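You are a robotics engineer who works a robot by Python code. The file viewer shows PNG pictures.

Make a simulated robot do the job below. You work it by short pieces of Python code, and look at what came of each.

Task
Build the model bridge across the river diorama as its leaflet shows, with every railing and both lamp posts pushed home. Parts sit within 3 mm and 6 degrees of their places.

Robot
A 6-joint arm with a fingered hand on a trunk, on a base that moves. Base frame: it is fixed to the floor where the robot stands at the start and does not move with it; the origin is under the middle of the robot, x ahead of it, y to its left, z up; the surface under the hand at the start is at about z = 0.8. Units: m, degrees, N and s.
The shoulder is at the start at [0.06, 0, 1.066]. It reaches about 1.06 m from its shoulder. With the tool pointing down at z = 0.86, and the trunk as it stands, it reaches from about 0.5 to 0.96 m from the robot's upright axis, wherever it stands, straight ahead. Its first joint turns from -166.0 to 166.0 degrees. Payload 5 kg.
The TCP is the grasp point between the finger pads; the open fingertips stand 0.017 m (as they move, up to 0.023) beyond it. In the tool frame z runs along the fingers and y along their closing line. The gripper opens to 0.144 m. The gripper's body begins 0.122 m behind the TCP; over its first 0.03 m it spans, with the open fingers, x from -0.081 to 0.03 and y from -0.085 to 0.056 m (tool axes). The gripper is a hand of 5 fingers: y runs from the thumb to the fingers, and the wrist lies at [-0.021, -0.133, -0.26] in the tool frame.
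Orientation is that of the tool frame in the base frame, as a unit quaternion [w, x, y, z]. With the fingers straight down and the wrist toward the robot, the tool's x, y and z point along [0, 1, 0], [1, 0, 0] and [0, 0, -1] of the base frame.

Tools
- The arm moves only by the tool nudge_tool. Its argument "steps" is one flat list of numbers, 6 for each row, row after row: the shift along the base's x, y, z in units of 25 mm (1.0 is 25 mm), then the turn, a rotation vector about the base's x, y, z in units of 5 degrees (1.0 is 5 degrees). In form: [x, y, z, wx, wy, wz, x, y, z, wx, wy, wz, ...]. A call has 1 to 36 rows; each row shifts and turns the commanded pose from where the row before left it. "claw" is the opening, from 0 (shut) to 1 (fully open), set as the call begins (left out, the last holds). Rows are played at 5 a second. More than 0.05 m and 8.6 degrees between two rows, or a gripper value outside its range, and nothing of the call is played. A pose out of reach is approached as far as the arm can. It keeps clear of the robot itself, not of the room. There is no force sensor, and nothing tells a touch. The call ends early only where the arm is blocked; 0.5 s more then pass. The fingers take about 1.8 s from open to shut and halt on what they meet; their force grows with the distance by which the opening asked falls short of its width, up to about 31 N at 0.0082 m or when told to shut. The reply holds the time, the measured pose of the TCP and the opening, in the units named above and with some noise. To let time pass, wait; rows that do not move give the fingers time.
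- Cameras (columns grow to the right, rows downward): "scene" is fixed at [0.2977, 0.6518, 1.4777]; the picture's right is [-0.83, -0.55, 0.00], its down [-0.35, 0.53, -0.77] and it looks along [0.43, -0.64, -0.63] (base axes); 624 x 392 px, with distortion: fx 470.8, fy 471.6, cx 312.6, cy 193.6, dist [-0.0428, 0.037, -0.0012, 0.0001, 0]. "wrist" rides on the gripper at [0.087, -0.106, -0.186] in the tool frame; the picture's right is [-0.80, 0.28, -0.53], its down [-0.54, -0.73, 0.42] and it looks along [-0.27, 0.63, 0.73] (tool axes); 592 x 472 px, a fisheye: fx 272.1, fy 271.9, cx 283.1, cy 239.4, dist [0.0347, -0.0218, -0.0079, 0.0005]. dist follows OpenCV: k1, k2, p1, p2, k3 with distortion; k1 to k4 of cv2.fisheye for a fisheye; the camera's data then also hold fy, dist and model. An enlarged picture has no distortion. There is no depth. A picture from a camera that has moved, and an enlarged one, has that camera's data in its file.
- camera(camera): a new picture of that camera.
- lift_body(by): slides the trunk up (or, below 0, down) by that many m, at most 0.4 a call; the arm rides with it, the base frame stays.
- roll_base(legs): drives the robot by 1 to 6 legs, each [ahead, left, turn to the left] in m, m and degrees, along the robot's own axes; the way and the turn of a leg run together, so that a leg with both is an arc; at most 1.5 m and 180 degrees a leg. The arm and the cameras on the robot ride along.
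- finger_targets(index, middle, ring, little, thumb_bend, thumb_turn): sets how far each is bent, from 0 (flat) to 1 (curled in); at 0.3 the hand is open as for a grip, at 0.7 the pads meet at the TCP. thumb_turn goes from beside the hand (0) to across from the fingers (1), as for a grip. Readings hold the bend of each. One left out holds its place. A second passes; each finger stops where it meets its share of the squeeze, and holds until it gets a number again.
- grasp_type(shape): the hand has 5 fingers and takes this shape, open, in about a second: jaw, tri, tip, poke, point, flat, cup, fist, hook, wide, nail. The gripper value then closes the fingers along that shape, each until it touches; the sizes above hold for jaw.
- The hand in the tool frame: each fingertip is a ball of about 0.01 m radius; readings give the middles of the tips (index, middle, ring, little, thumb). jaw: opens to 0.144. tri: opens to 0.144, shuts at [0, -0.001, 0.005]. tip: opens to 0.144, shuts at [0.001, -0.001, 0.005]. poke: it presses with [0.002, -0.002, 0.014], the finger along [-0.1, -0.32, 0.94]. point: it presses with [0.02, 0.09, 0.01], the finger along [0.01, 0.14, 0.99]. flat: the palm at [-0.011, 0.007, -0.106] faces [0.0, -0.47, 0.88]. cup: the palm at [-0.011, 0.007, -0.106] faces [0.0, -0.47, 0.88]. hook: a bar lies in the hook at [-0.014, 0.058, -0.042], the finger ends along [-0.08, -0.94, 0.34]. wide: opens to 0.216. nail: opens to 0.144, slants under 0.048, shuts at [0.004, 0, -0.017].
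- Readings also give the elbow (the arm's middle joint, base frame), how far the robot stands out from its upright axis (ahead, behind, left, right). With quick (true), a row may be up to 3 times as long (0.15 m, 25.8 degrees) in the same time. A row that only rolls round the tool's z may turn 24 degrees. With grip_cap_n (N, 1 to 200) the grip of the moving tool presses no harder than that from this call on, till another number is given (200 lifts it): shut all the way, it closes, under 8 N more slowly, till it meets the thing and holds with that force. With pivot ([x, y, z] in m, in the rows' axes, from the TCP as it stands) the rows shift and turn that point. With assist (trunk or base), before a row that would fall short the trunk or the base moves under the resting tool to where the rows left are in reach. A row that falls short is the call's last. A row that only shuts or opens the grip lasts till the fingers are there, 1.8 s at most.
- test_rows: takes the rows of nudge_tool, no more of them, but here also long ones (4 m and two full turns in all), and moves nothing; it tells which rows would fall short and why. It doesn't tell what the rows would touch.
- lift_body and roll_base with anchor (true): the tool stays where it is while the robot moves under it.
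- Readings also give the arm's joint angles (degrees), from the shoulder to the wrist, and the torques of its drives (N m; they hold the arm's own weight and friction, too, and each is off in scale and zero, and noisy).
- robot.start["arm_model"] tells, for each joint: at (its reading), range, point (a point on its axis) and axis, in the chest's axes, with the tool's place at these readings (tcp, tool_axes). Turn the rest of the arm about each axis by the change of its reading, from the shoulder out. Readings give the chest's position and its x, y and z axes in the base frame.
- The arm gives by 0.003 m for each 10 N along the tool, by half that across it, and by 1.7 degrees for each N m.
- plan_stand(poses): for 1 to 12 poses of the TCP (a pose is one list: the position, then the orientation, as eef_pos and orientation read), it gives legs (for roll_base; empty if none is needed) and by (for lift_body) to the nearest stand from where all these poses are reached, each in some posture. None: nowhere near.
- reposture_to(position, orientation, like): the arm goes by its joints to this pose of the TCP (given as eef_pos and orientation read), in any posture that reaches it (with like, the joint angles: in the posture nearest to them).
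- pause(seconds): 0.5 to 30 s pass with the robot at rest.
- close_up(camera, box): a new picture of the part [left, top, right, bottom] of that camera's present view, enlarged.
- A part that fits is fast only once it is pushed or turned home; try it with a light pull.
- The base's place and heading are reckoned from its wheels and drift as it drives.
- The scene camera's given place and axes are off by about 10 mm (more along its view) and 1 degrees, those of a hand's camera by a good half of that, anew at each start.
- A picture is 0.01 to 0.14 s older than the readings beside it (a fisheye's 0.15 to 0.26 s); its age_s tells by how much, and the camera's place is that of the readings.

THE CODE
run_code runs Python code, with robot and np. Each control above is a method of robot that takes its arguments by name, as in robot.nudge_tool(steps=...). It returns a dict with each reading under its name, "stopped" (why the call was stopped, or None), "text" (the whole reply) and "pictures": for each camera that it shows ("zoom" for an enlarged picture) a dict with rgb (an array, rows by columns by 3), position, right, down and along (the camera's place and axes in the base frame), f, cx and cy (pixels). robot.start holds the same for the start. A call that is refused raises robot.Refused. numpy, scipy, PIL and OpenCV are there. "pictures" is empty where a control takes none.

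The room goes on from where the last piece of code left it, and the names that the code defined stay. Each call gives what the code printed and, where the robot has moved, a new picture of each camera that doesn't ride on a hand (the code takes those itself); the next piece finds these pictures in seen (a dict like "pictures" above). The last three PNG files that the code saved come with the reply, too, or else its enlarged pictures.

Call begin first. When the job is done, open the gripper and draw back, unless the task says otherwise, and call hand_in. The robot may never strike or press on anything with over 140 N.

Request:
begin()

```text
The code runs in /workdir/runs/start0.
t: 0.0
eef_pos: [0.5336, 0.0675, 1.1483]
orientation: [0.0, 0.707, 0.707, 0.001]
grip_width: 0.1434
shape: jaw
bend: [0.3, 0.3, 0.3, 0.3, 0.3, 0.97]
fingertips: [[0.0093, 0.0808, 0.0048], [-0.0161, 0.082, 0.0061], [-0.0395, 0.0839, -0.0002], [-0.061, 0.0798, -0.0254], [0.0001, -0.0834, 0.0033]]
joint angles: [-7.4, -17.5, 0.0, 113.9, -20.6, 54.8, -4.5]
joint torques: [-1.15, -11.34, 1.18, -11.15, -0.49, -1.65, -0.13]
elbow: [-0.0065, -0.0093, 1.4146]
trunk travel left (down, up): [-0.475, 0.115]
robot x, y, heading: [0.0037, 0.0003, -0.2]
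stands out: [0.642, 0.319, 0.319, 0.319]
chest position: [0.0005, 0.0009, 1.0656]
chest axes: [[1.0, 0.0, -0.0004], [0.0, 1.0, -0.0005], [0.0004, 0.0005, 1.0]]
at 0 s; pictures: scene
```

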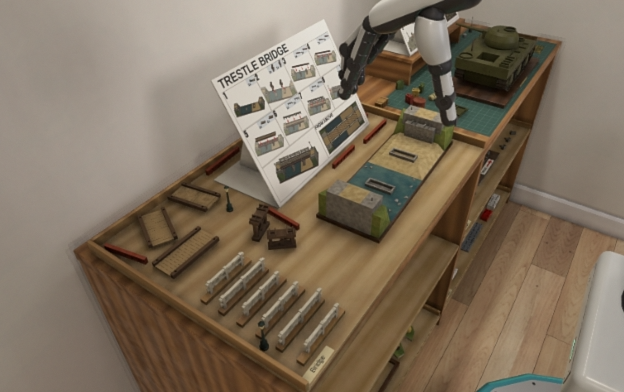

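```python
from PIL import Image
import cv2, json
def save(p,name,scale=1):
    im=Image.fromarray(p['rgb'])
    if scale!=1: im=im.resize((int(im.width*scale),int(im.height*scale)),Image.LANCZOS)
    im.save(name)
print({k:(v if k!='pictures' else None) for k,v in robot.start.items()})
r=robot.close_up(camera='scene',box=[200,10,380,210])
p=r['pictures']['zoom']; print({k:v for k,v in p.items() if k!='rgb'},p['rgb'].shape)
save(p,'a.png',2)
r=robot.camera(camera='wrist')
p=r['pictures']['wrist']; print({k:v for k,v in p.items() if k!='rgb'},p['rgb'].shape)
save(p,'b.png',2)
```

```text
{'stopped': None, 'text': 't: 0.0\neef_pos: [0.5336, 0.0675, 1.1483]\norientation: [0.0, 0.707, 0.707, 0.001]\ngrip_width: 0.1434\nshape: jaw\nbend: [0.3, 0.3, 0.3, 0.3, 0.3, 0.97]\nfingertips: [[0.0093, 0.0808, 0.0048], [-0.0161, 0.082, 0.0061], [-0.0395, 0.0839, -0.0002], [-0.061, 0.0798, -0.0254], [0.0001, -0.0834, 0.0033]]\njoint angles: [-7.4, -17.5, 0.0, 113.9, -20.6, 54.8, -4.5]\njoint torques: [-1.15, -11.34, 1.18, -11.15, -0.49, -1.65, -0.13]\nelbow: [-0.0065, -0.0093, 1.4146]\ntrunk travel left (down, up): [-0.475, 0.115]\nrobot x, y, heading: [0.0037, 0.0003, -0.2]\nstands out: [0.642, 0.319, 0.319, 0.319]\nchest position: [0.0005, 0.0009, 1.0656]\nchest axes: [[1.0, 0.0, -0.0004], [0.0, 1.0, -0.0005], [0.0004, 0.0005, 1.0]]', 't': 0.0, 'eef_pos': [0.5336, 0.0675, 1.1483], 'orientation': [0.0, 0.707, 0.707, 0.001], 'grip_width': 0.1434, 'shape': 'jaw', 'bend': [0.3, 0.3, 0.3, 0.3, 0.3, 0.97], 'fingertips': [[0.0093, 0.0808, 0.0048], [-0.0161, 0.082, 0.0061], [-0.0395, 0.0839, -0.0002], [-0.061, 0.0798, -0.0254], [0.0001, -0.0834, 0.0033]], 'joint angles': [-7.4, -17.5, 0.0, 113.9, -20.6, 54.8, -4.5], 'joint torques': [-1.15, -11.34, 1.18, -11.15, -0.49, -1.65, -0.13], 'elbow':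 [-0.0065, -0.0093, 1.4146], 'trunk travel left (down, up)': [-0.475, 0.115], 'robot x, y, heading': [0.0037, 0.0003, -0.2], 'stands out': [0.642, 0.319, 0.319, 0.319], 'chest position': [0.0005, 0.0009, 1.0656], 'chest axes': [[1.0, 0.0, -0.0004], [0.0, 1.0, -0.0005], [0.0004, 0.0005, 1.0]], 'pictures': None, 'arm_model': {'at': [-7.39, -17.5, 0.0, 113.9, -20.61, 54.82, -4.48], 'range': [[-164.0, 164.0], [-84.0, 118.0], [0.0, 0.0], [2.0, 147.0], [-164.0, 164.0], [-164.0, 164.0], [-172.0, 172.0]], 'point': [[0.0597, -0.0004, -0.1714], [0.0596, -0.0005, 0.0003], [0.0279, -0.0047, 0.1015], [-0.009, -0.0096, 0.3494], [0.1247, 0.0077, 0.3737], [0.3996, 0.0434, 0.3427], [0.4418, 0.0435, 0.2868]], 'axis': [[0.0004, 0.0005, -1.0], [-0.1287, 0.9917, 0.0004], [0.0, 0.0, 0.0], [-0.1287, 0.9917, 0.0004], [0.9856, 0.1279, -0.111], [0.3551, 0.8636, -0.3581], [0.6022, 0.0006, -0.7984]], 'slides': [False, False, False, False, False, False, False], 'tcp': [0.5331, 0.0649, 0.0826], 'tool_axes': [[-0.0001, 1.0, 0.0007], [1.0, 0.0001, 0.0004], [0.0004, 0.0007, -1.0]]}}
{'position': array([0.2977, 0.6518, 1.4777]), 'right': array([-0.8333, -0.5528,  0.    ]), 'down': array([-0.3508,  0.5288, -0.7729]), 'along': array([ 0.4273, -0.6441, -0.6345]), 'f': 910.5, 'cx': 356.0, 'cy': 356.5, 'age_s': 0.017} (388, 624, 3)
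{'position': array([0.4282, 0.1534, 1.334 ]), 'right': array([ 0.2825, -0.7968,  0.5342]), 'down': array([-0.7263, -0.5415, -0.4236]), 'along': array([ 0.6267, -0.2683, -0.7315]), 'f': 272.1, 'cx': 283.1, 'cy': 239.4, 'fy': 271.9, 'dist': array([ 0.0347, -0.0218, -0.0079,  0.0005]), 'model': 'fisheye', 'age_s': 0.221} (472, 592, 3)
at 0 s; pictures: a.png, b.png
```

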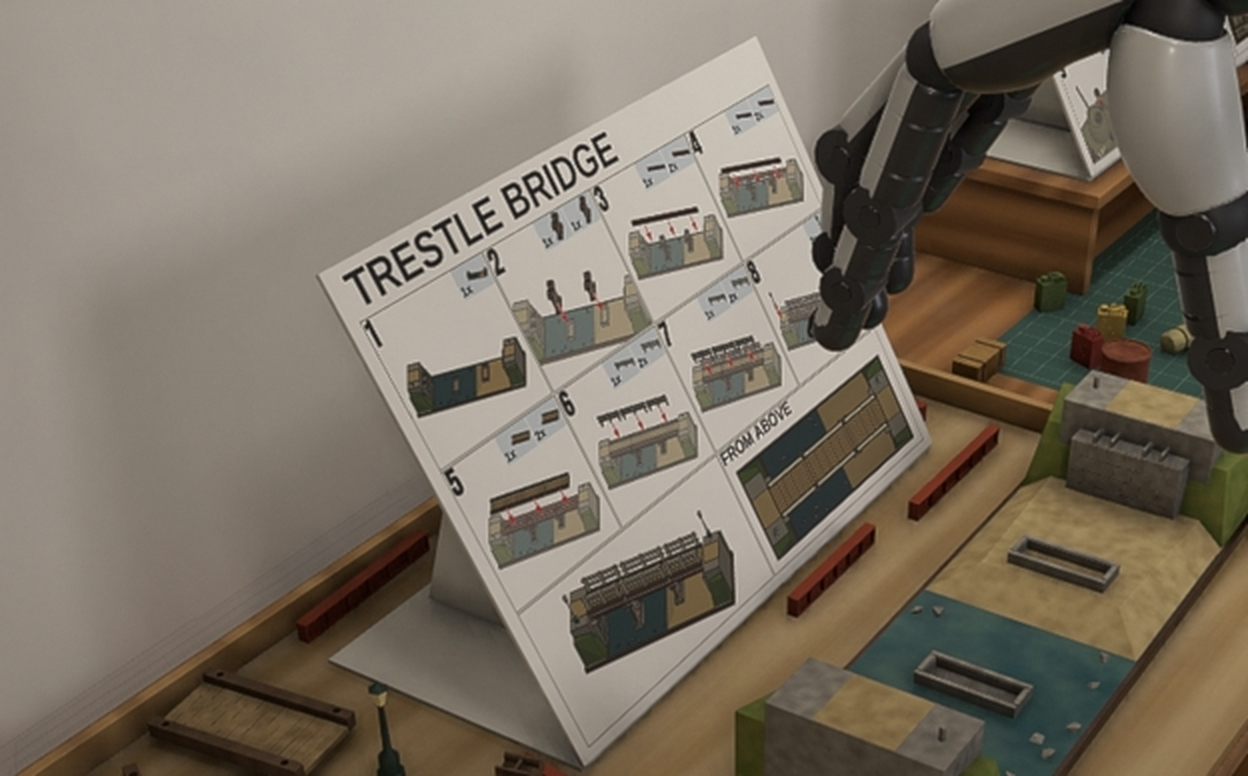

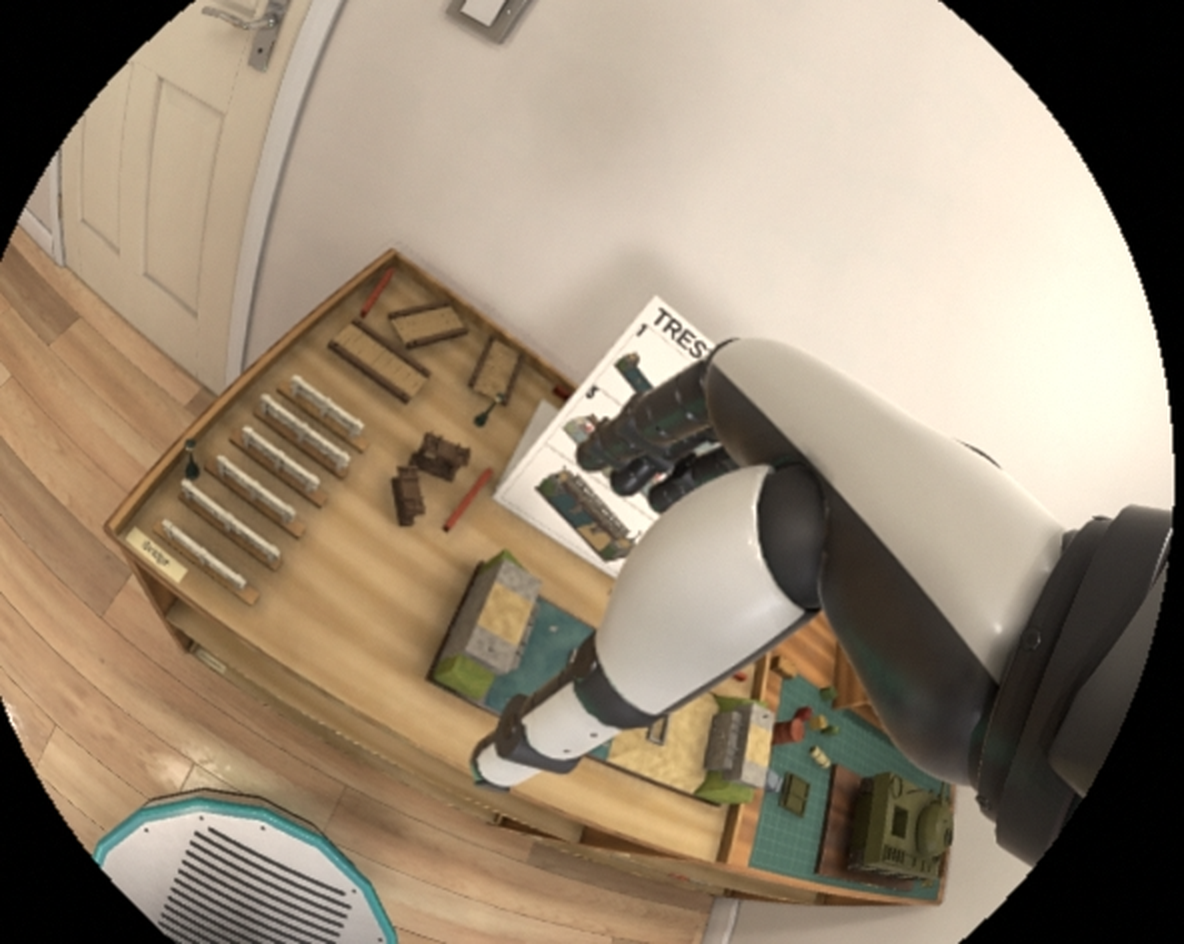

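```python
def zoom(cam,box,name=None,scale=2):
    r=robot.close_up(camera=cam,box=[int(b) for b in box])
    p=r['pictures']['zoom']
    if name: save(p,name,scale)
    return p
zoom('scene',[215,45,319,110],'a.png')
zoom('scene',[240,100,344,165],'b.png')
zoom('scene',[255,135,359,200],'c.png')
```

```text
at 0 s; pictures: a.png, b.png, c.png
```

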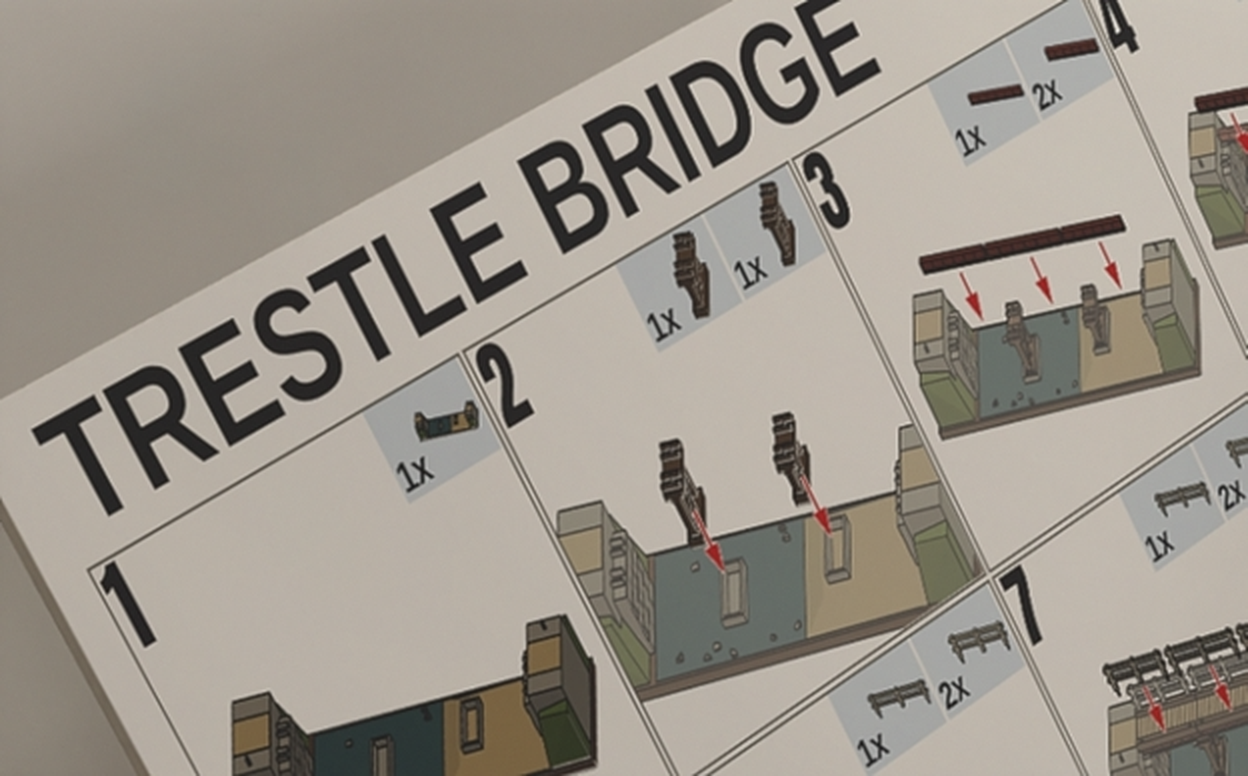

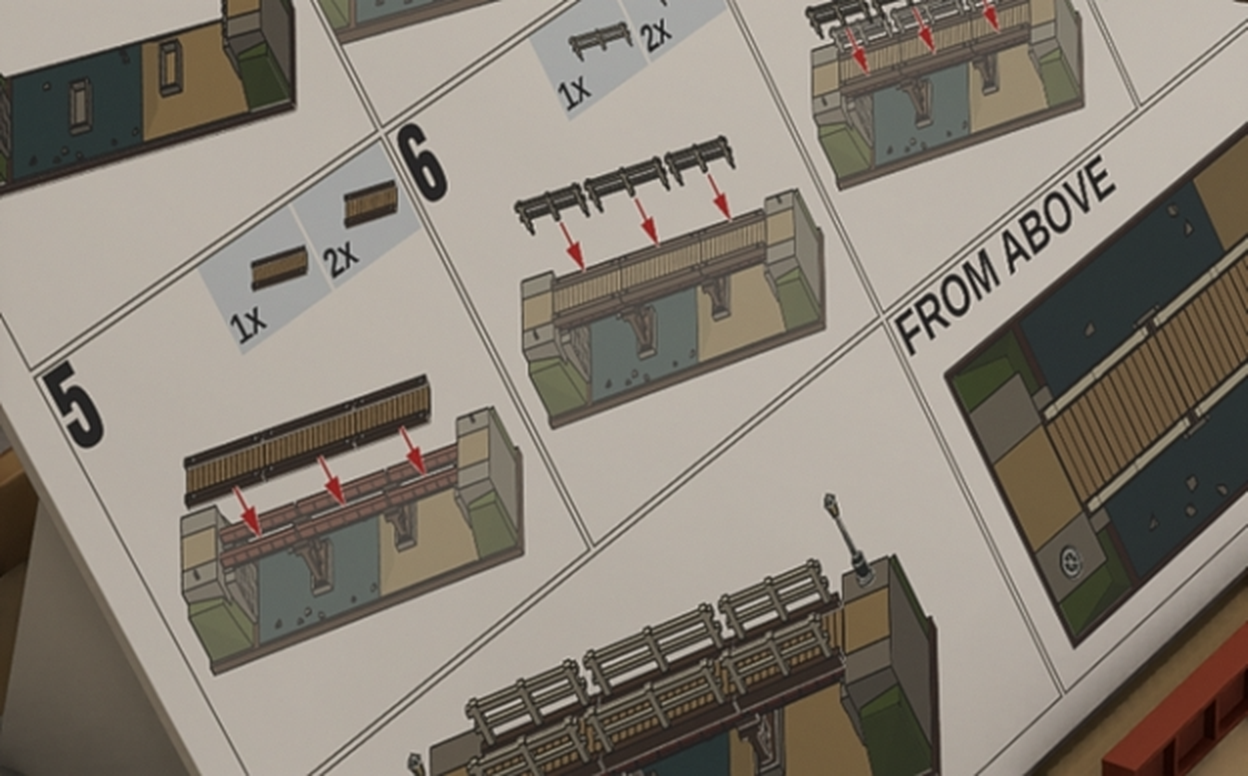

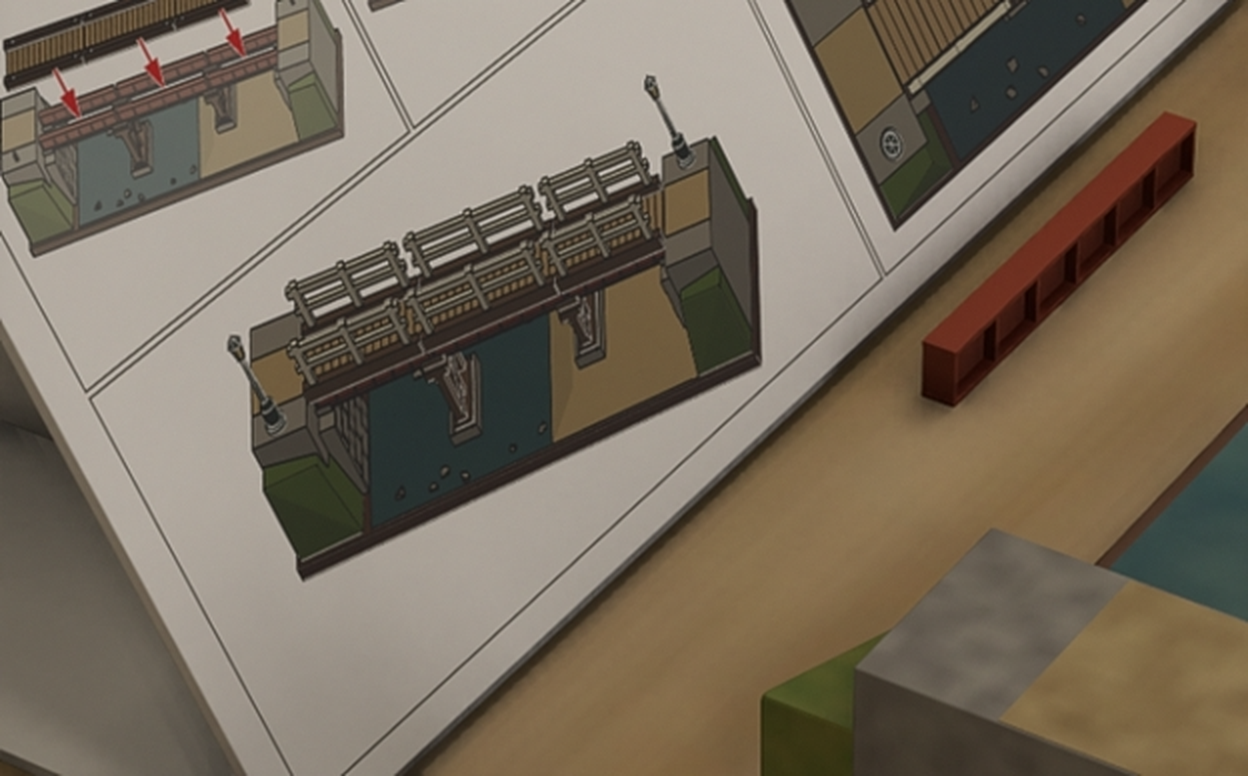

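```python
zoom('scene',[190,240,360,370],'a.png')
zoom('scene',[95,170,265,285],'b.png')
zoom('scene',[215,185,319,255],'c.png')
```

```text
at 0 s; pictures: a.png, b.png, c.png
```

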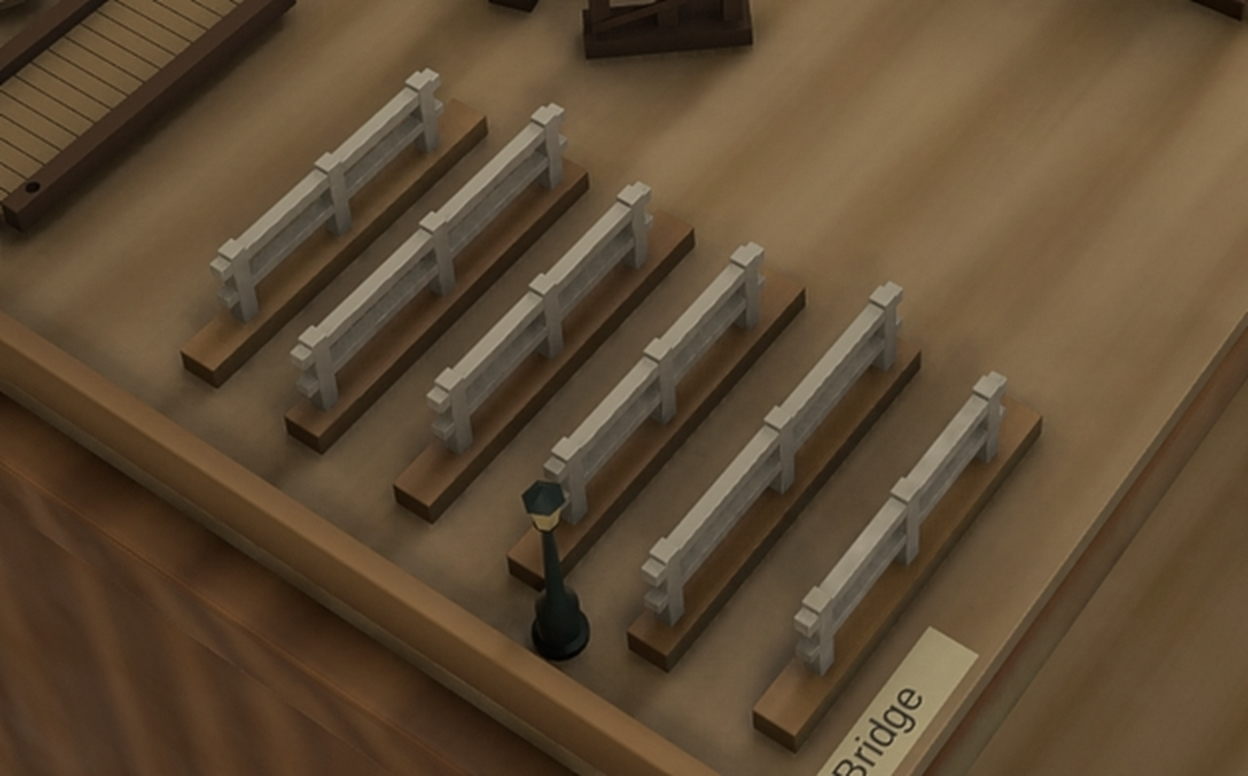

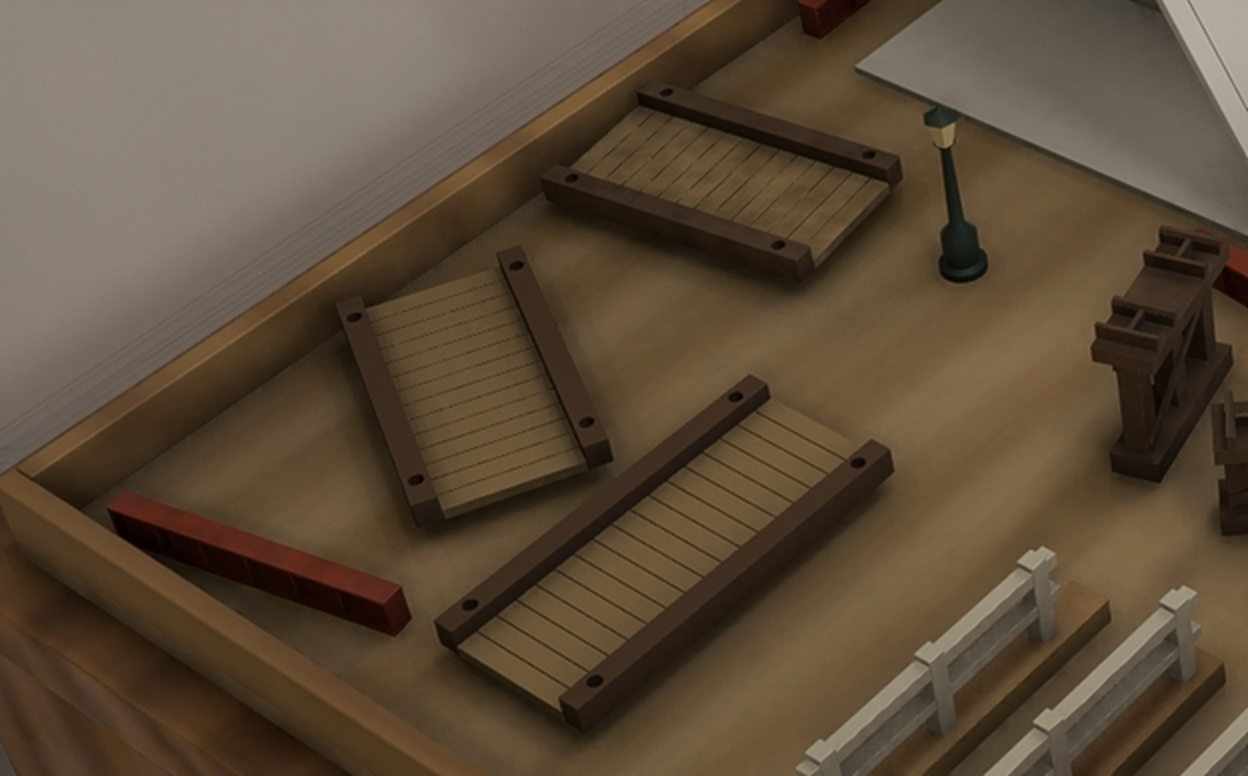

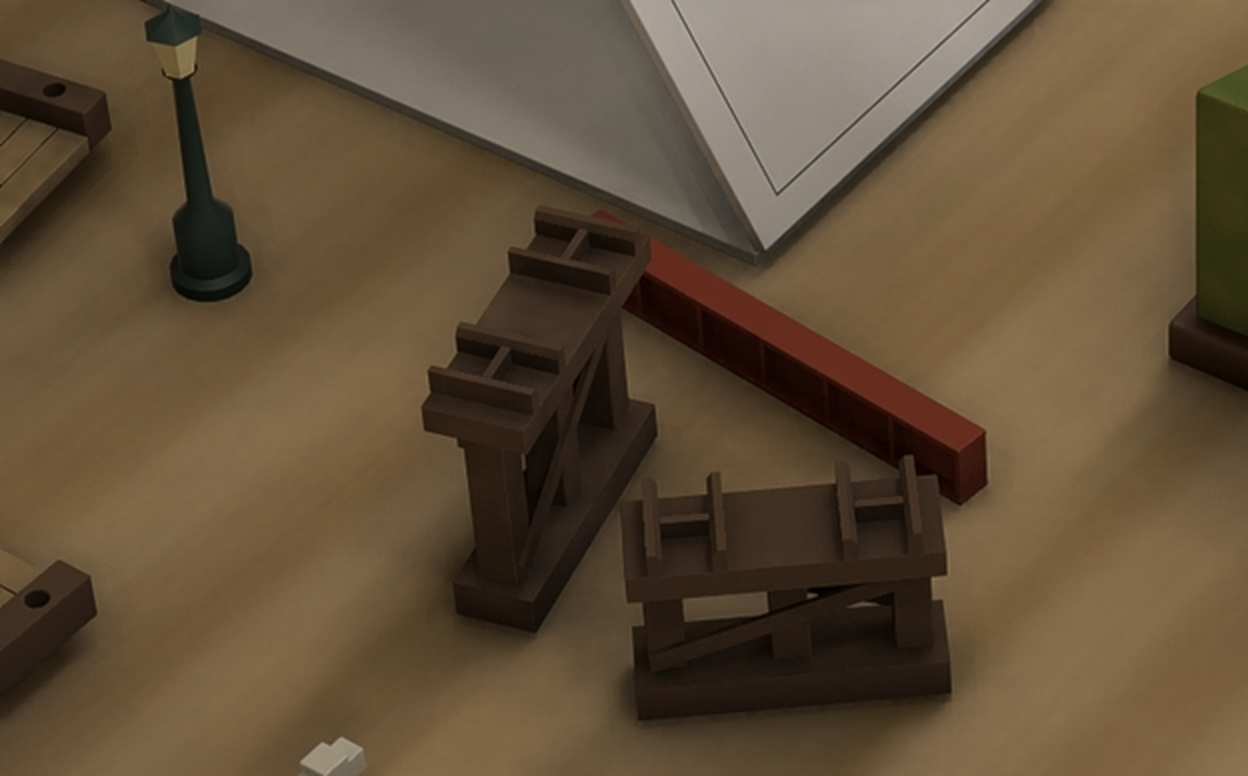

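```python
zoom('scene',[310,160,430,245],'a.png')
zoom('scene',[370,100,474,170],'b.png')
zoom('scene',[250,295,354,360],'c.png')
```

```text
at 0 s; pictures: a.png, b.png, c.png
```

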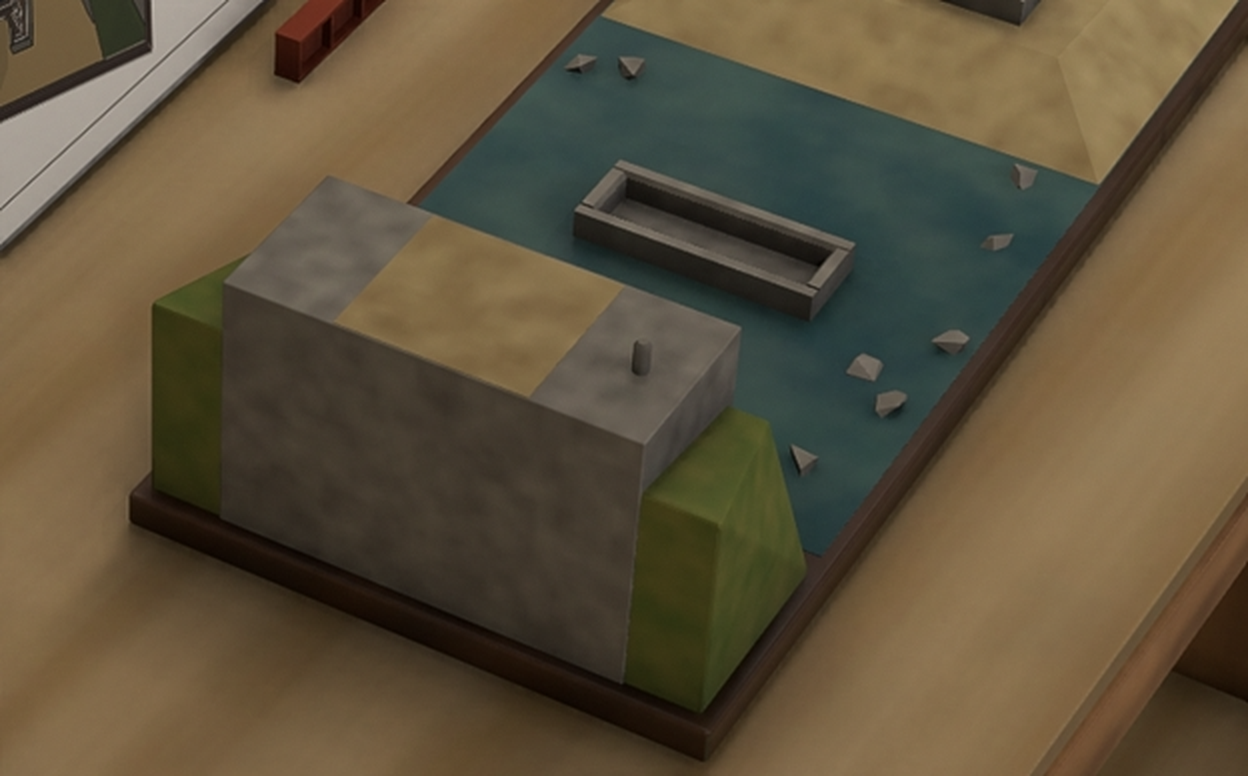

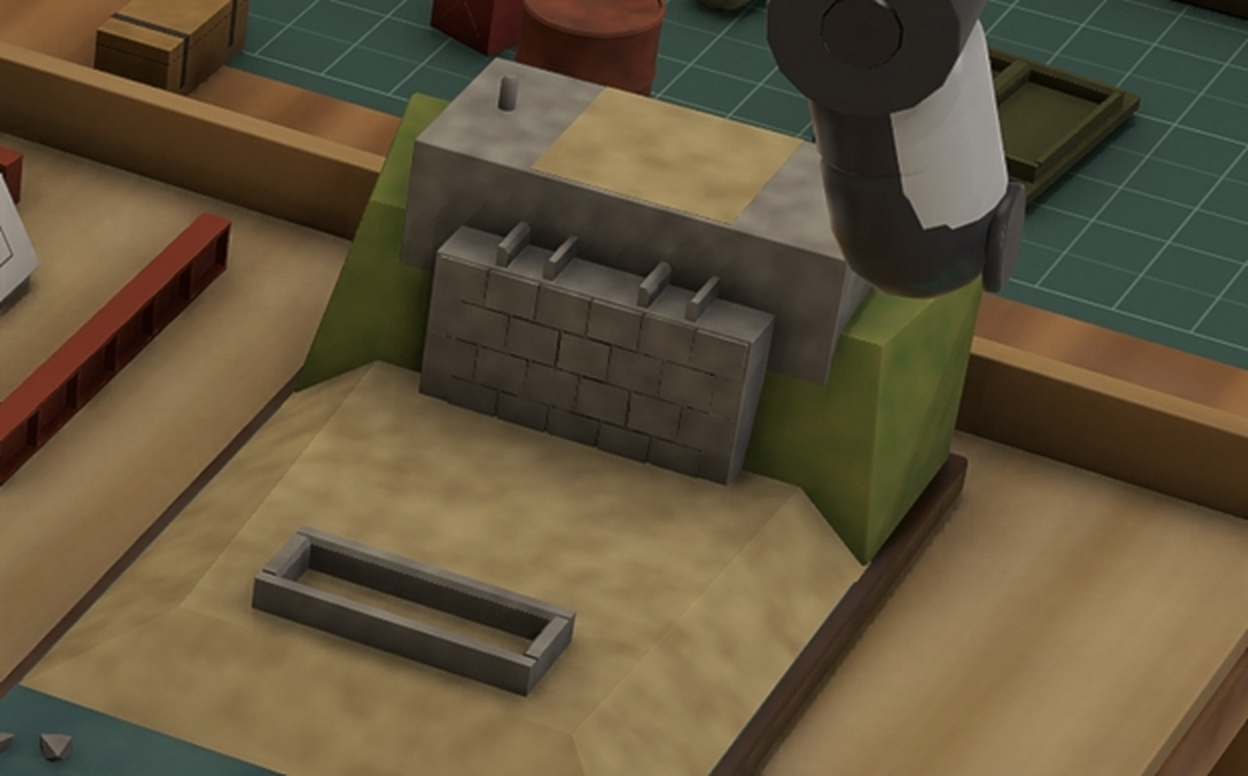

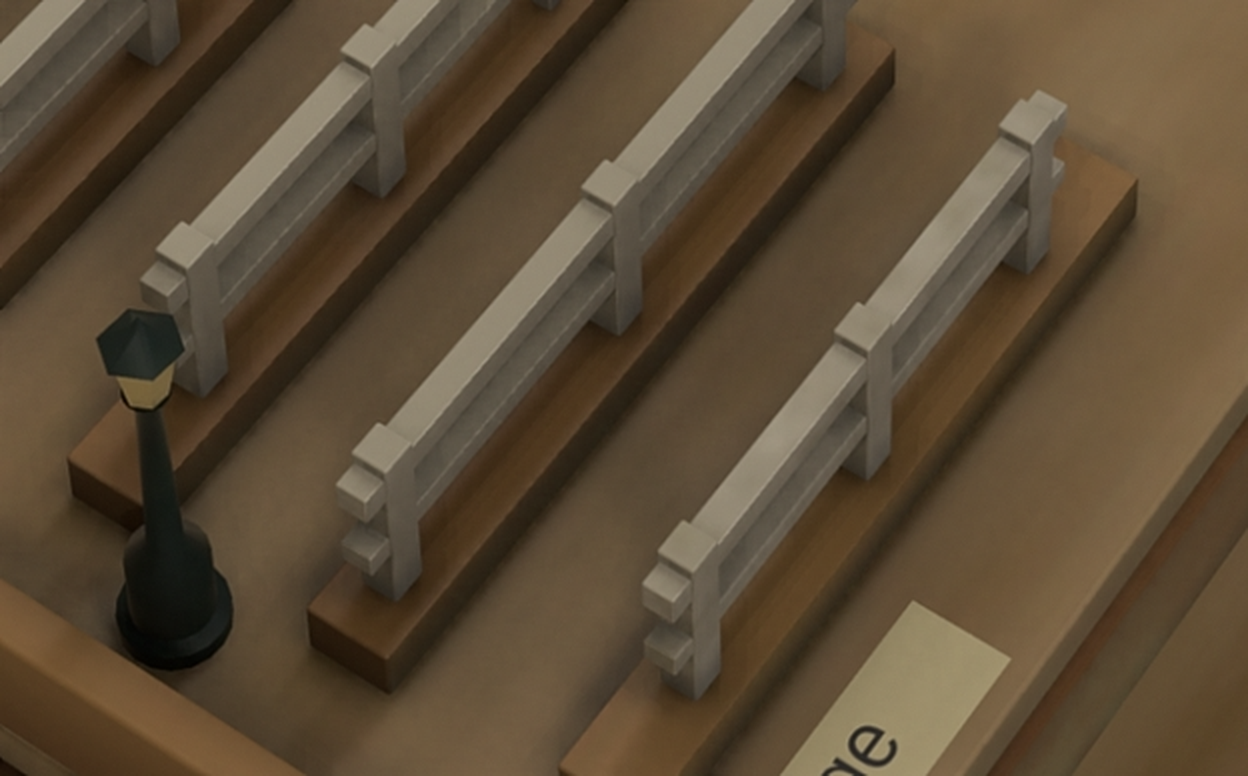

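```python
import time, os
from scipy.spatial.transform import Rotation as Rot
from scipy.optimize import least_squares
np.set_printoptions(precision=4,suppress=True,linewidth=150)
S0=robot.start['pictures']['scene']
print({k:v for k,v in S0.items() if k!='rgb'})
def ray(p,uv):
    u,v=uv
    fx=p['f']; fy=p.get('fy',fx)
    K=np.array([[fx,0,p['cx']],[0,fy,p['cy']],[0,0,1.]])
    if p.get('model')=='fisheye':
        xy=np.array([(u-p['cx'])/fx,(v-p['cy'])/fy]); td=np.linalg.norm(xy); k=p['dist']; t=td
        for i in range(20):
            t=t-(t*(1+k[0]*t**2+k[1]*t**4+k[2]*t**6+k[3]*t**8)-td)/(1+3*k[0]*t**2+5*k[1]*t**4+7*k[2]*t**6+9*k[3]*t**8)
        d=np.r_[xy/max(td,1e-9)*np.sin(t),np.cos(t)]
    elif 'dist' in p:
        xy=cv2.undistortPoints(np.array([[[u,v]]],float),K,np.array(p['dist'],float))[0,0]; d=np.r_[xy,1]
    else:
        d=np.array([(u-p['cx'])/fx,(v-p['cy'])/fy,1])
    d=d[0]*p['right']+d[1]*p['down']+d[2]*p['along']
    return np.array(p['position']),d/np.linalg.norm(d)
def onz(p,uv,z):
    o,d=ray(p,uv); return o+d*(z-o[2])/d[2]
for n,uv in dict(corner_fl=(305,388),back_l=(80,248),dio_fl=(378,242),dio_bl=(317,217),leaf_l=(279,207),leaf_r=(369,121),leafbase=(214,180),g1=(343,157),g2=(374,131),g3=(284,218),g4=(125,253),g5=(222,160),tA=(260,235),tB=(282,246),l1=(230,209),l2=(265,347),r1=(230,283),r6=(321,337),d1=(186,253),d2=(158,228),d3=(195,198),fr=(484,150)).items():
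    print(n,onz(S0,uv,0.8))
```

```text
{'position': array([0.2977, 0.6518, 1.4777]), 'right': array([-0.8333, -0.5528,  0.    ]), 'down': array([-0.3508,  0.5288, -0.7729]), 'along': array([ 0.4273, -0.6441, -0.6345]), 'f': 470.8, 'cx': 312.6, 'cy': 193.6, 'fy': 471.6, 'dist': array([-0.0428,  0.037 , -0.0012,  0.0001,  0.    ]), 'model': 'radial', 'age_s': 0.017}
corner_fl [0.507  0.3572 0.8   ]
back_l [1.0475 0.3649 0.8   ]
dio_fl [0.559 0.019 0.8  ]
dio_bl [0.7027 0.0243 0.8   ]
leaf_l [0.7899 0.0431 0.8   ]
leaf_r [ 0.7992 -0.3894  0.8   ]
leafbase [0.9754 0.0503 0.8   ]
g1 [ 0.7704 -0.1985  0.8   ]
g2 [ 0.763  -0.3505  0.8   ]
g3 [0.7597 0.0659 0.8   ]
g4 [0.961  0.3233 0.8   ]
g5 [ 1.0146 -0.0211  0.8   ]
tA [0.7701 0.1349 0.8   ]
tB [0.7139 0.1351 0.8   ]
l1 [0.8752 0.1078 0.8   ]
l2 [0.6011 0.3349 0.8   ]
r1 [0.7375 0.2649 0.8   ]
r6 [0.5353 0.2685 0.8   ]
d1 [0.8602 0.2558 0.8   ]
d2 [0.9609 0.2372 0.8   ]
d3 [0.9658 0.1231 0.8   ]
fr [ 0.4843 -0.4264  0.8   ]
at 0 s; pictures: none, as the robot has not moved
```

```python
r=robot.camera(camera='wrist'); print(r.keys()); print(r['text'])
P=[];Q=[];C=[]
for i in range(6):
    r=robot.camera(camera='wrist'); p=r['pictures']['wrist']
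    print(r.get('eef_pos'),r.get('orientation'),p['position'],p['along'])
r=robot.pause(seconds=0.5); print(r['text'])
r=robot.pause(seconds=0.5); print(r['text'])
t0=time.time()
p=zoom('wrist',[180,200,280,280],'a.png'); print({k:v for k,v in p.items() if k!='rgb'},p['rgb'].shape, time.time()-t0)
p=zoom('wrist',[80,130,380,370],'b.png'); print({k:v for k,v in p.items() if k!='rgb'},p['rgb'].shape)
print(os.cpu_count())
```

```text
dict_keys(['stopped', 'text', 'taken', 'pictures'])
taken
None None [0.4282 0.1534 1.334 ] [ 0.6267 -0.2683 -0.7315]
None None [0.4282 0.1534 1.334 ] [ 0.6267 -0.2683 -0.7315]
None None [0.4282 0.1534 1.334 ] [ 0.6267 -0.2683 -0.7315]
None None [0.4282 0.1534 1.334 ] [ 0.6267 -0.2683 -0.7315]
None None [0.4282 0.1534 1.334 ] [ 0.6267 -0.2683 -0.7315]
None None [0.4282 0.1534 1.334 ] [ 0.6267 -0.2683 -0.7315]
t: 0.5
eef_pos: [0.5332, 0.0675, 1.1478]
orientation: [0.0, 0.707, 0.707, 0.001]
grip_width: 0.1434
shape: jaw
bend: [0.3, 0.3, 0.3, 0.3, 0.3, 0.97]
fingertips: [[0.0093, 0.0808, 0.0048], [-0.0161, 0.082, 0.0061], [-0.0395, 0.0839, -0.0002], [-0.061, 0.0798, -0.0254], [0.0001, -0.0834, 0.0033]]
joint angles: [-7.4, -17.6, 0.0, 114.0, -20.7, 54.8, -4.4]
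joint torques: [-1.24, -11.32, 1.33, -11.4, -0.59, -1.64, -0.14]
elbow: [-0.0085, -0.0091, 1.414]
trunk travel left (down, up): [-0.475, 0.115]
robot x, y, heading: [0.0037, 0.0003, -0.2]
stands out: [0.641, 0.319, 0.319, 0.319]
chest position: [0.0005, 0.0009, 1.0656]
chest axes: [[1.0, 0.0, -0.0004], [0.0, 1.0, -0.0005], [0.0004, 0.0005, 1.0]]
t: 1.0
eef_pos: [0.5332, 0.0675, 1.1479]
orientation: [0.0, 0.707, 0.707, 0.001]
grip_width: 0.1434
shape: jaw
bend: [0.3, 0.3, 0.3, 0.3, 0.3, 0.97]
fingertips: [[0.0093, 0.0808, 0.0048], [-0.0161, 0.082, 0.0061], [-0.0395, 0.0839, -0.0002], [-0.061, 0.0798, -0.0254], [0.0001, -0.0834, 0.0033]]
joint angles: [-7.4, -17.6, 0.0, 114.0, -20.7, 54.8, -4.4]
joint torques: [-1.16, -11.14, 1.27, -11.26, -0.52, -1.65, -0.13]
elbow: [-0.0085, -0.0091, 1.414]
trunk travel left (down, up): [-0.475, 0.115]
robot x, y, heading: [0.0037, 0.0003, -0.2]
stands out: [0.641, 0.319, 0.319, 0.319]
chest position: [0.0005, 0.0009, 1.0656]
chest axes: [[1.0, 0.0, -0.0004], [0.0, 1.0, -0.0005], [0.0004, 0.0005, 1.0]]
{'position': array([0.4278, 0.1535, 1.3336]), 'right': array([ 0.2827, -0.7966,  0.5344]), 'down': array([-0.7264, -0.5417, -0.4231]), 'along': array([ 0.6264, -0.2687, -0.7316]), 'f': 1526.8, 'cx': 609.3, 'cy': 292.2, 'age_s': 0.238} (592, 592, 3) 2.265981435775757
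{'position': array([0.4278, 0.1535, 1.3336]), 'right': array([ 0.2827, -0.7966,  0.5344]), 'down': array([-0.7264, -0.5417, -0.4231]), 'along': array([ 0.6264, -0.2687, -0.7316]), 'f': 418.2, 'cx': 424.1, 'cy': 269.8, 'age_s': 0.238} (592, 592, 3)
2
at 1 s; pictures: scene, a.png, b.png
```

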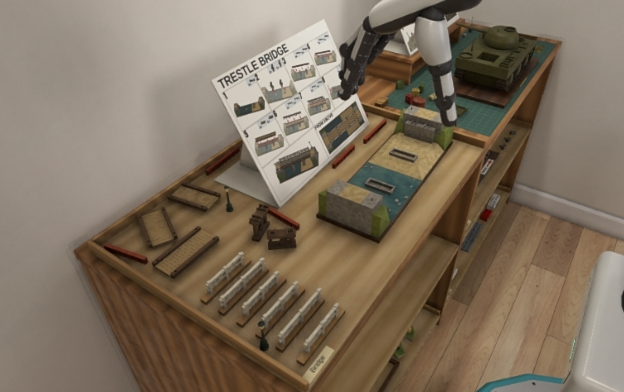

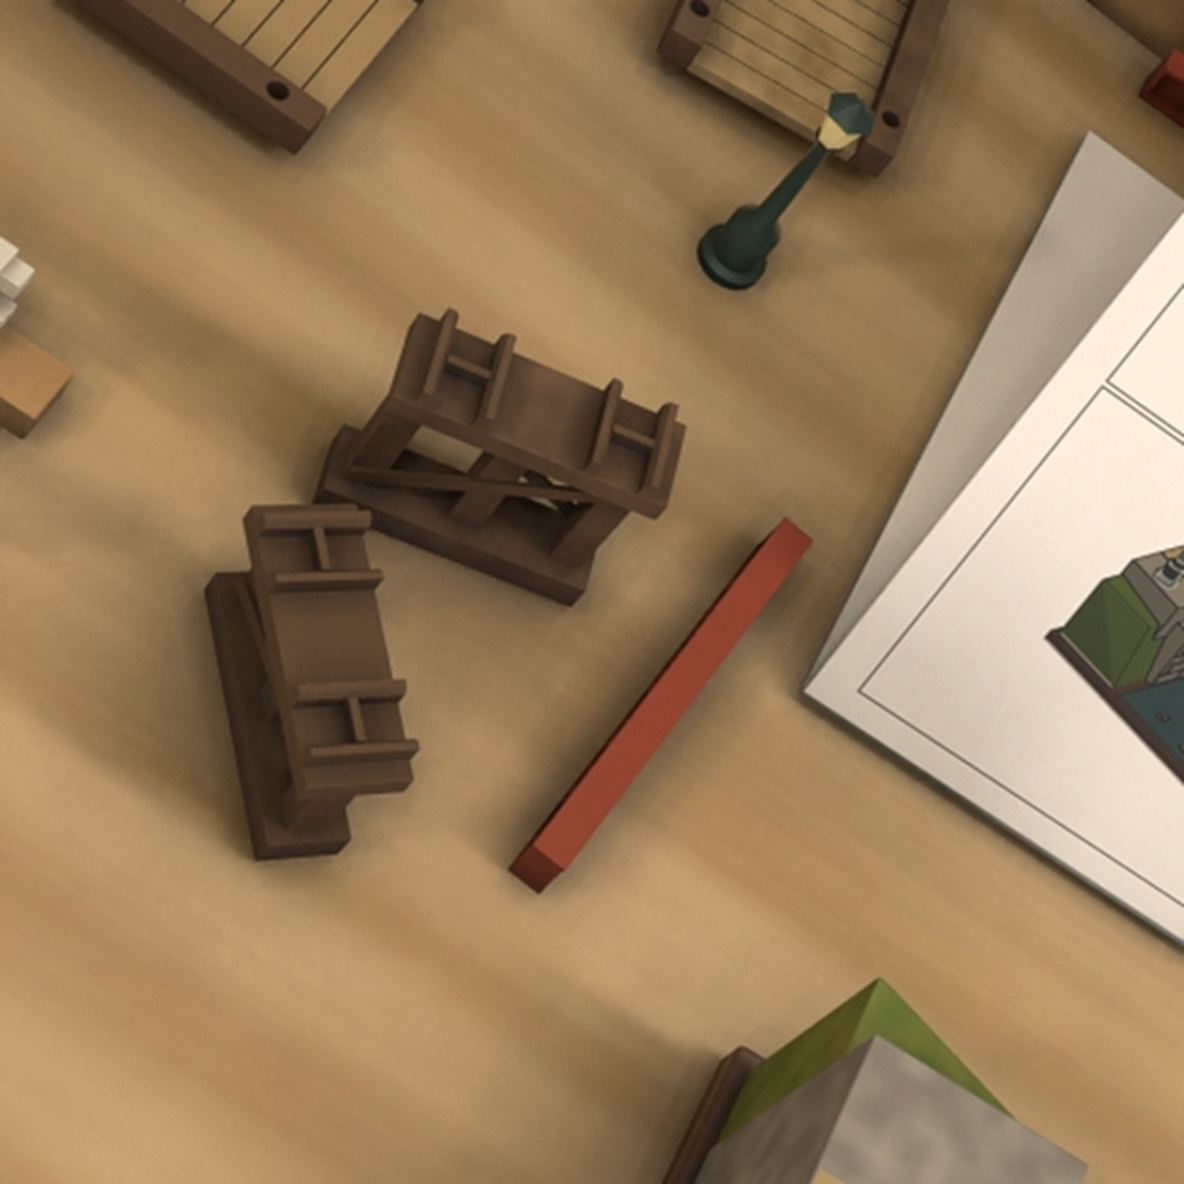

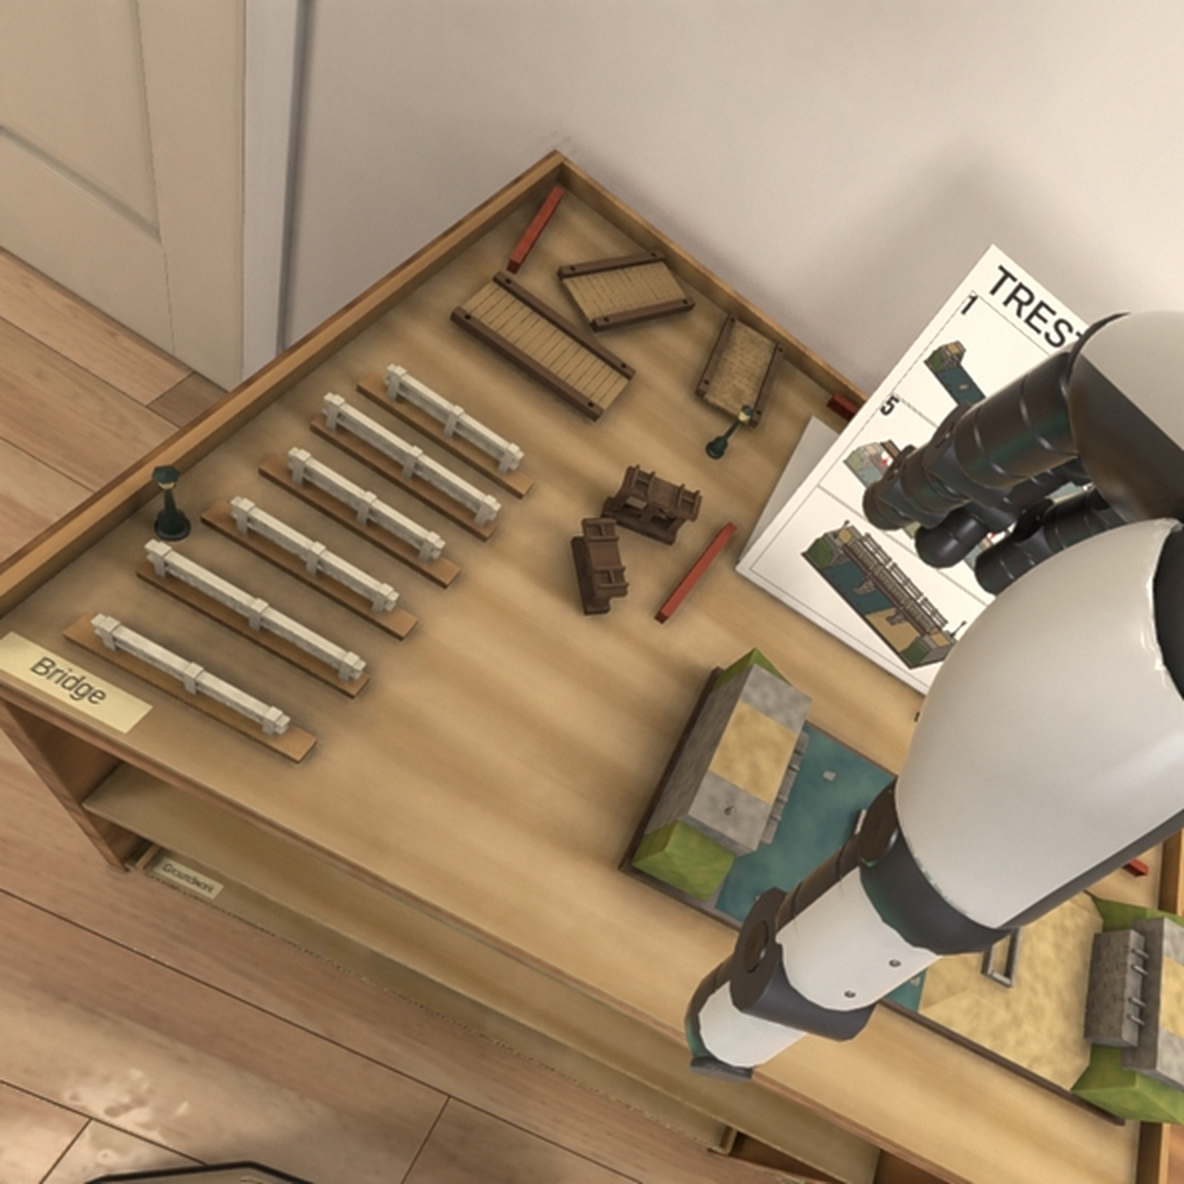

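```python
import pickle
def q2R(q): return Rot.from_quat([q[1],q[2],q[3],q[0]]).as_matrix()
def R2q(R):
    q=Rot.from_matrix(R).as_quat(); return [q[3],q[0],q[1],q[2]]
def rv(v): return Rot.from_rotvec(v).as_matrix()
def Rz(d): return rv([0,0,np.radians(d)])
def Rx(d): return rv([np.radians(d),0,0])
def Ry(d): return rv([0,np.radians(d),0])
def rlog(R): return Rot.from_matrix(R).as_rotvec()
R0=np.array([[0,1,0],[1,0,0],[0,0,-1.]])
class St: pass
st=St()
def upd(r):
    st.r=r; st.p=np.array(r['eef_pos']); st.R=q2R(r['orientation']); st.w=r['grip_width']; st.tips=np.array(r['fingertips']); st.q=np.array(r['joint angles']); st.tau=np.array(r['joint torques'])
    if r.get('stopped'): print('STOPPED:',r['stopped'])
    return r
upd(robot.pause(seconds=0.5))
st.cp=st.p.copy(); st.cR=st.R.copy()
def mkrows(p0,Ra,p1,Rb,step,astep):
    d=np.array(p1)-p0; w=rlog(Rb@Ra.T)
    n=int(max(1,np.ceil(np.linalg.norm(d)/step-1e-6),np.ceil(np.degrees(np.linalg.norm(w))/astep-1e-6)))
    return [list(d/n/0.025)+list(np.degrees(w)/n/5)]*n
def play(rows,**kw):
    for i in range(0,len(rows),36):
        r=upd(robot.nudge_tool(steps=[float(x) for row in rows[i:i+36] for x in row],**kw))
        if r.get('stopped'): return r
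    return r
def move(p=None,R=None,step=0.025,astep=6,**kw):
    p=st.cp if p is None else np.array(p,float); R=st.cR if R is None else R
    r=play(mkrows(st.cp,st.cR,p,R,step,astep),**kw)
    st.cp=p.copy(); st.cR=R.copy()
    return r
def test(p,R):
    rows=mkrows(st.cp,st.cR,p,R,0.1,20)
    return robot.test_rows(steps=[float(x) for row in rows for x in row])['text']
def err(): return (st.p-st.cp)*1000,np.degrees(rlog(st.R@st.cR.T))
print(test([0.56,0.1,1.05],R0))
r=move([0.56,0.1,1.05],R0); print(r['text'],err(),r['pictures'].keys())
r=move(); print(err())
r=move(); print(err())
```

```text
every row is in reach
fingertips at the last pose, as now bent (base frame): [[0.641, 0.107, 1.045], [0.642, 0.082, 1.044], [0.643, 0.059, 1.05], [0.64, 0.037, 1.076], [0.477, 0.098, 1.047]]
t: 3.0
eef_pos: [0.5608, 0.0986, 1.0503]
orientation: [0.0, 0.707, 0.707, -0.001]
grip_width: 0.1434
shape: jaw
bend: [0.3, 0.3, 0.3, 0.3, 0.3, 0.97]
fingertips: [[0.0093, 0.0808, 0.0048], [-0.0161, 0.082, 0.0061], [-0.0395, 0.0839, -0.0002], [-0.061, 0.0798, -0.0254], [0.0001, -0.0834, 0.0033]]
joint angles: [-11.8, -9.8, 0.0, 120.8, -22.9, 38.8, 10.3]
joint torques: [-0.61, -14.4, 1.25, -10.72, -0.64, -1.69, -0.09]
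elbow: [0.04, -0.0037, 1.4201]
joints allow a turn about the tool's z of: [210.0, 0.0]
trunk travel left (down, up): [-0.475, 0.115]
robot x, y, heading: [0.0037, 0.0003, -0.2]
stands out: [0.669, 0.319, 0.319, 0.319]
chest position: [0.0006, 0.001, 1.0656]
chest axes: [[1.0, 0.0, -0.0004], [0.0, 1.0, -0.0006], [0.0004, 0.0006, 1.0]] (array([ 0.8, -1.4,  0.3]), array([-0.081,  0.081,  0.   ])) dict_keys([])
(array([ 1.6, -2.1, -0.5]), array([ 0.081, -0.081,  0.   ]))
(array([ 1.7, -2.2, -0.5]), array([ 0.081, -0.081,  0.   ]))
at 4 s; pictures: scene
```

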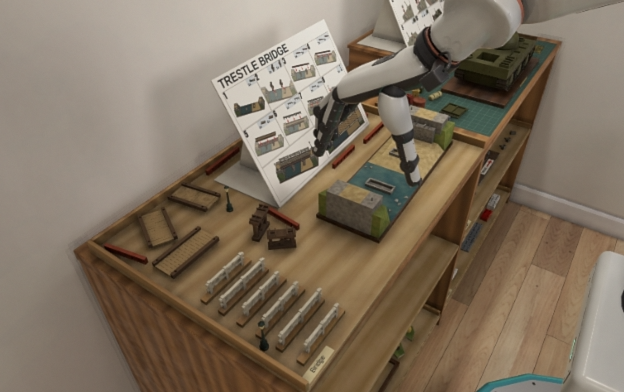

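```python
r=move([0.56,0.2,1.1],R0); print(err())
zoom('scene',[280,30,384,95],'a.png')
zoom('scene',[285,70,389,135],'b.png')
zoom('scene',[300,95,404,160],'c.png')
```

```text
(array([ 1.7, -1.4,  2.4]), array([-0.3242,  0.    ,  0.    ]))
at 6 s; pictures: scene, a.png, b.png, c.png
```

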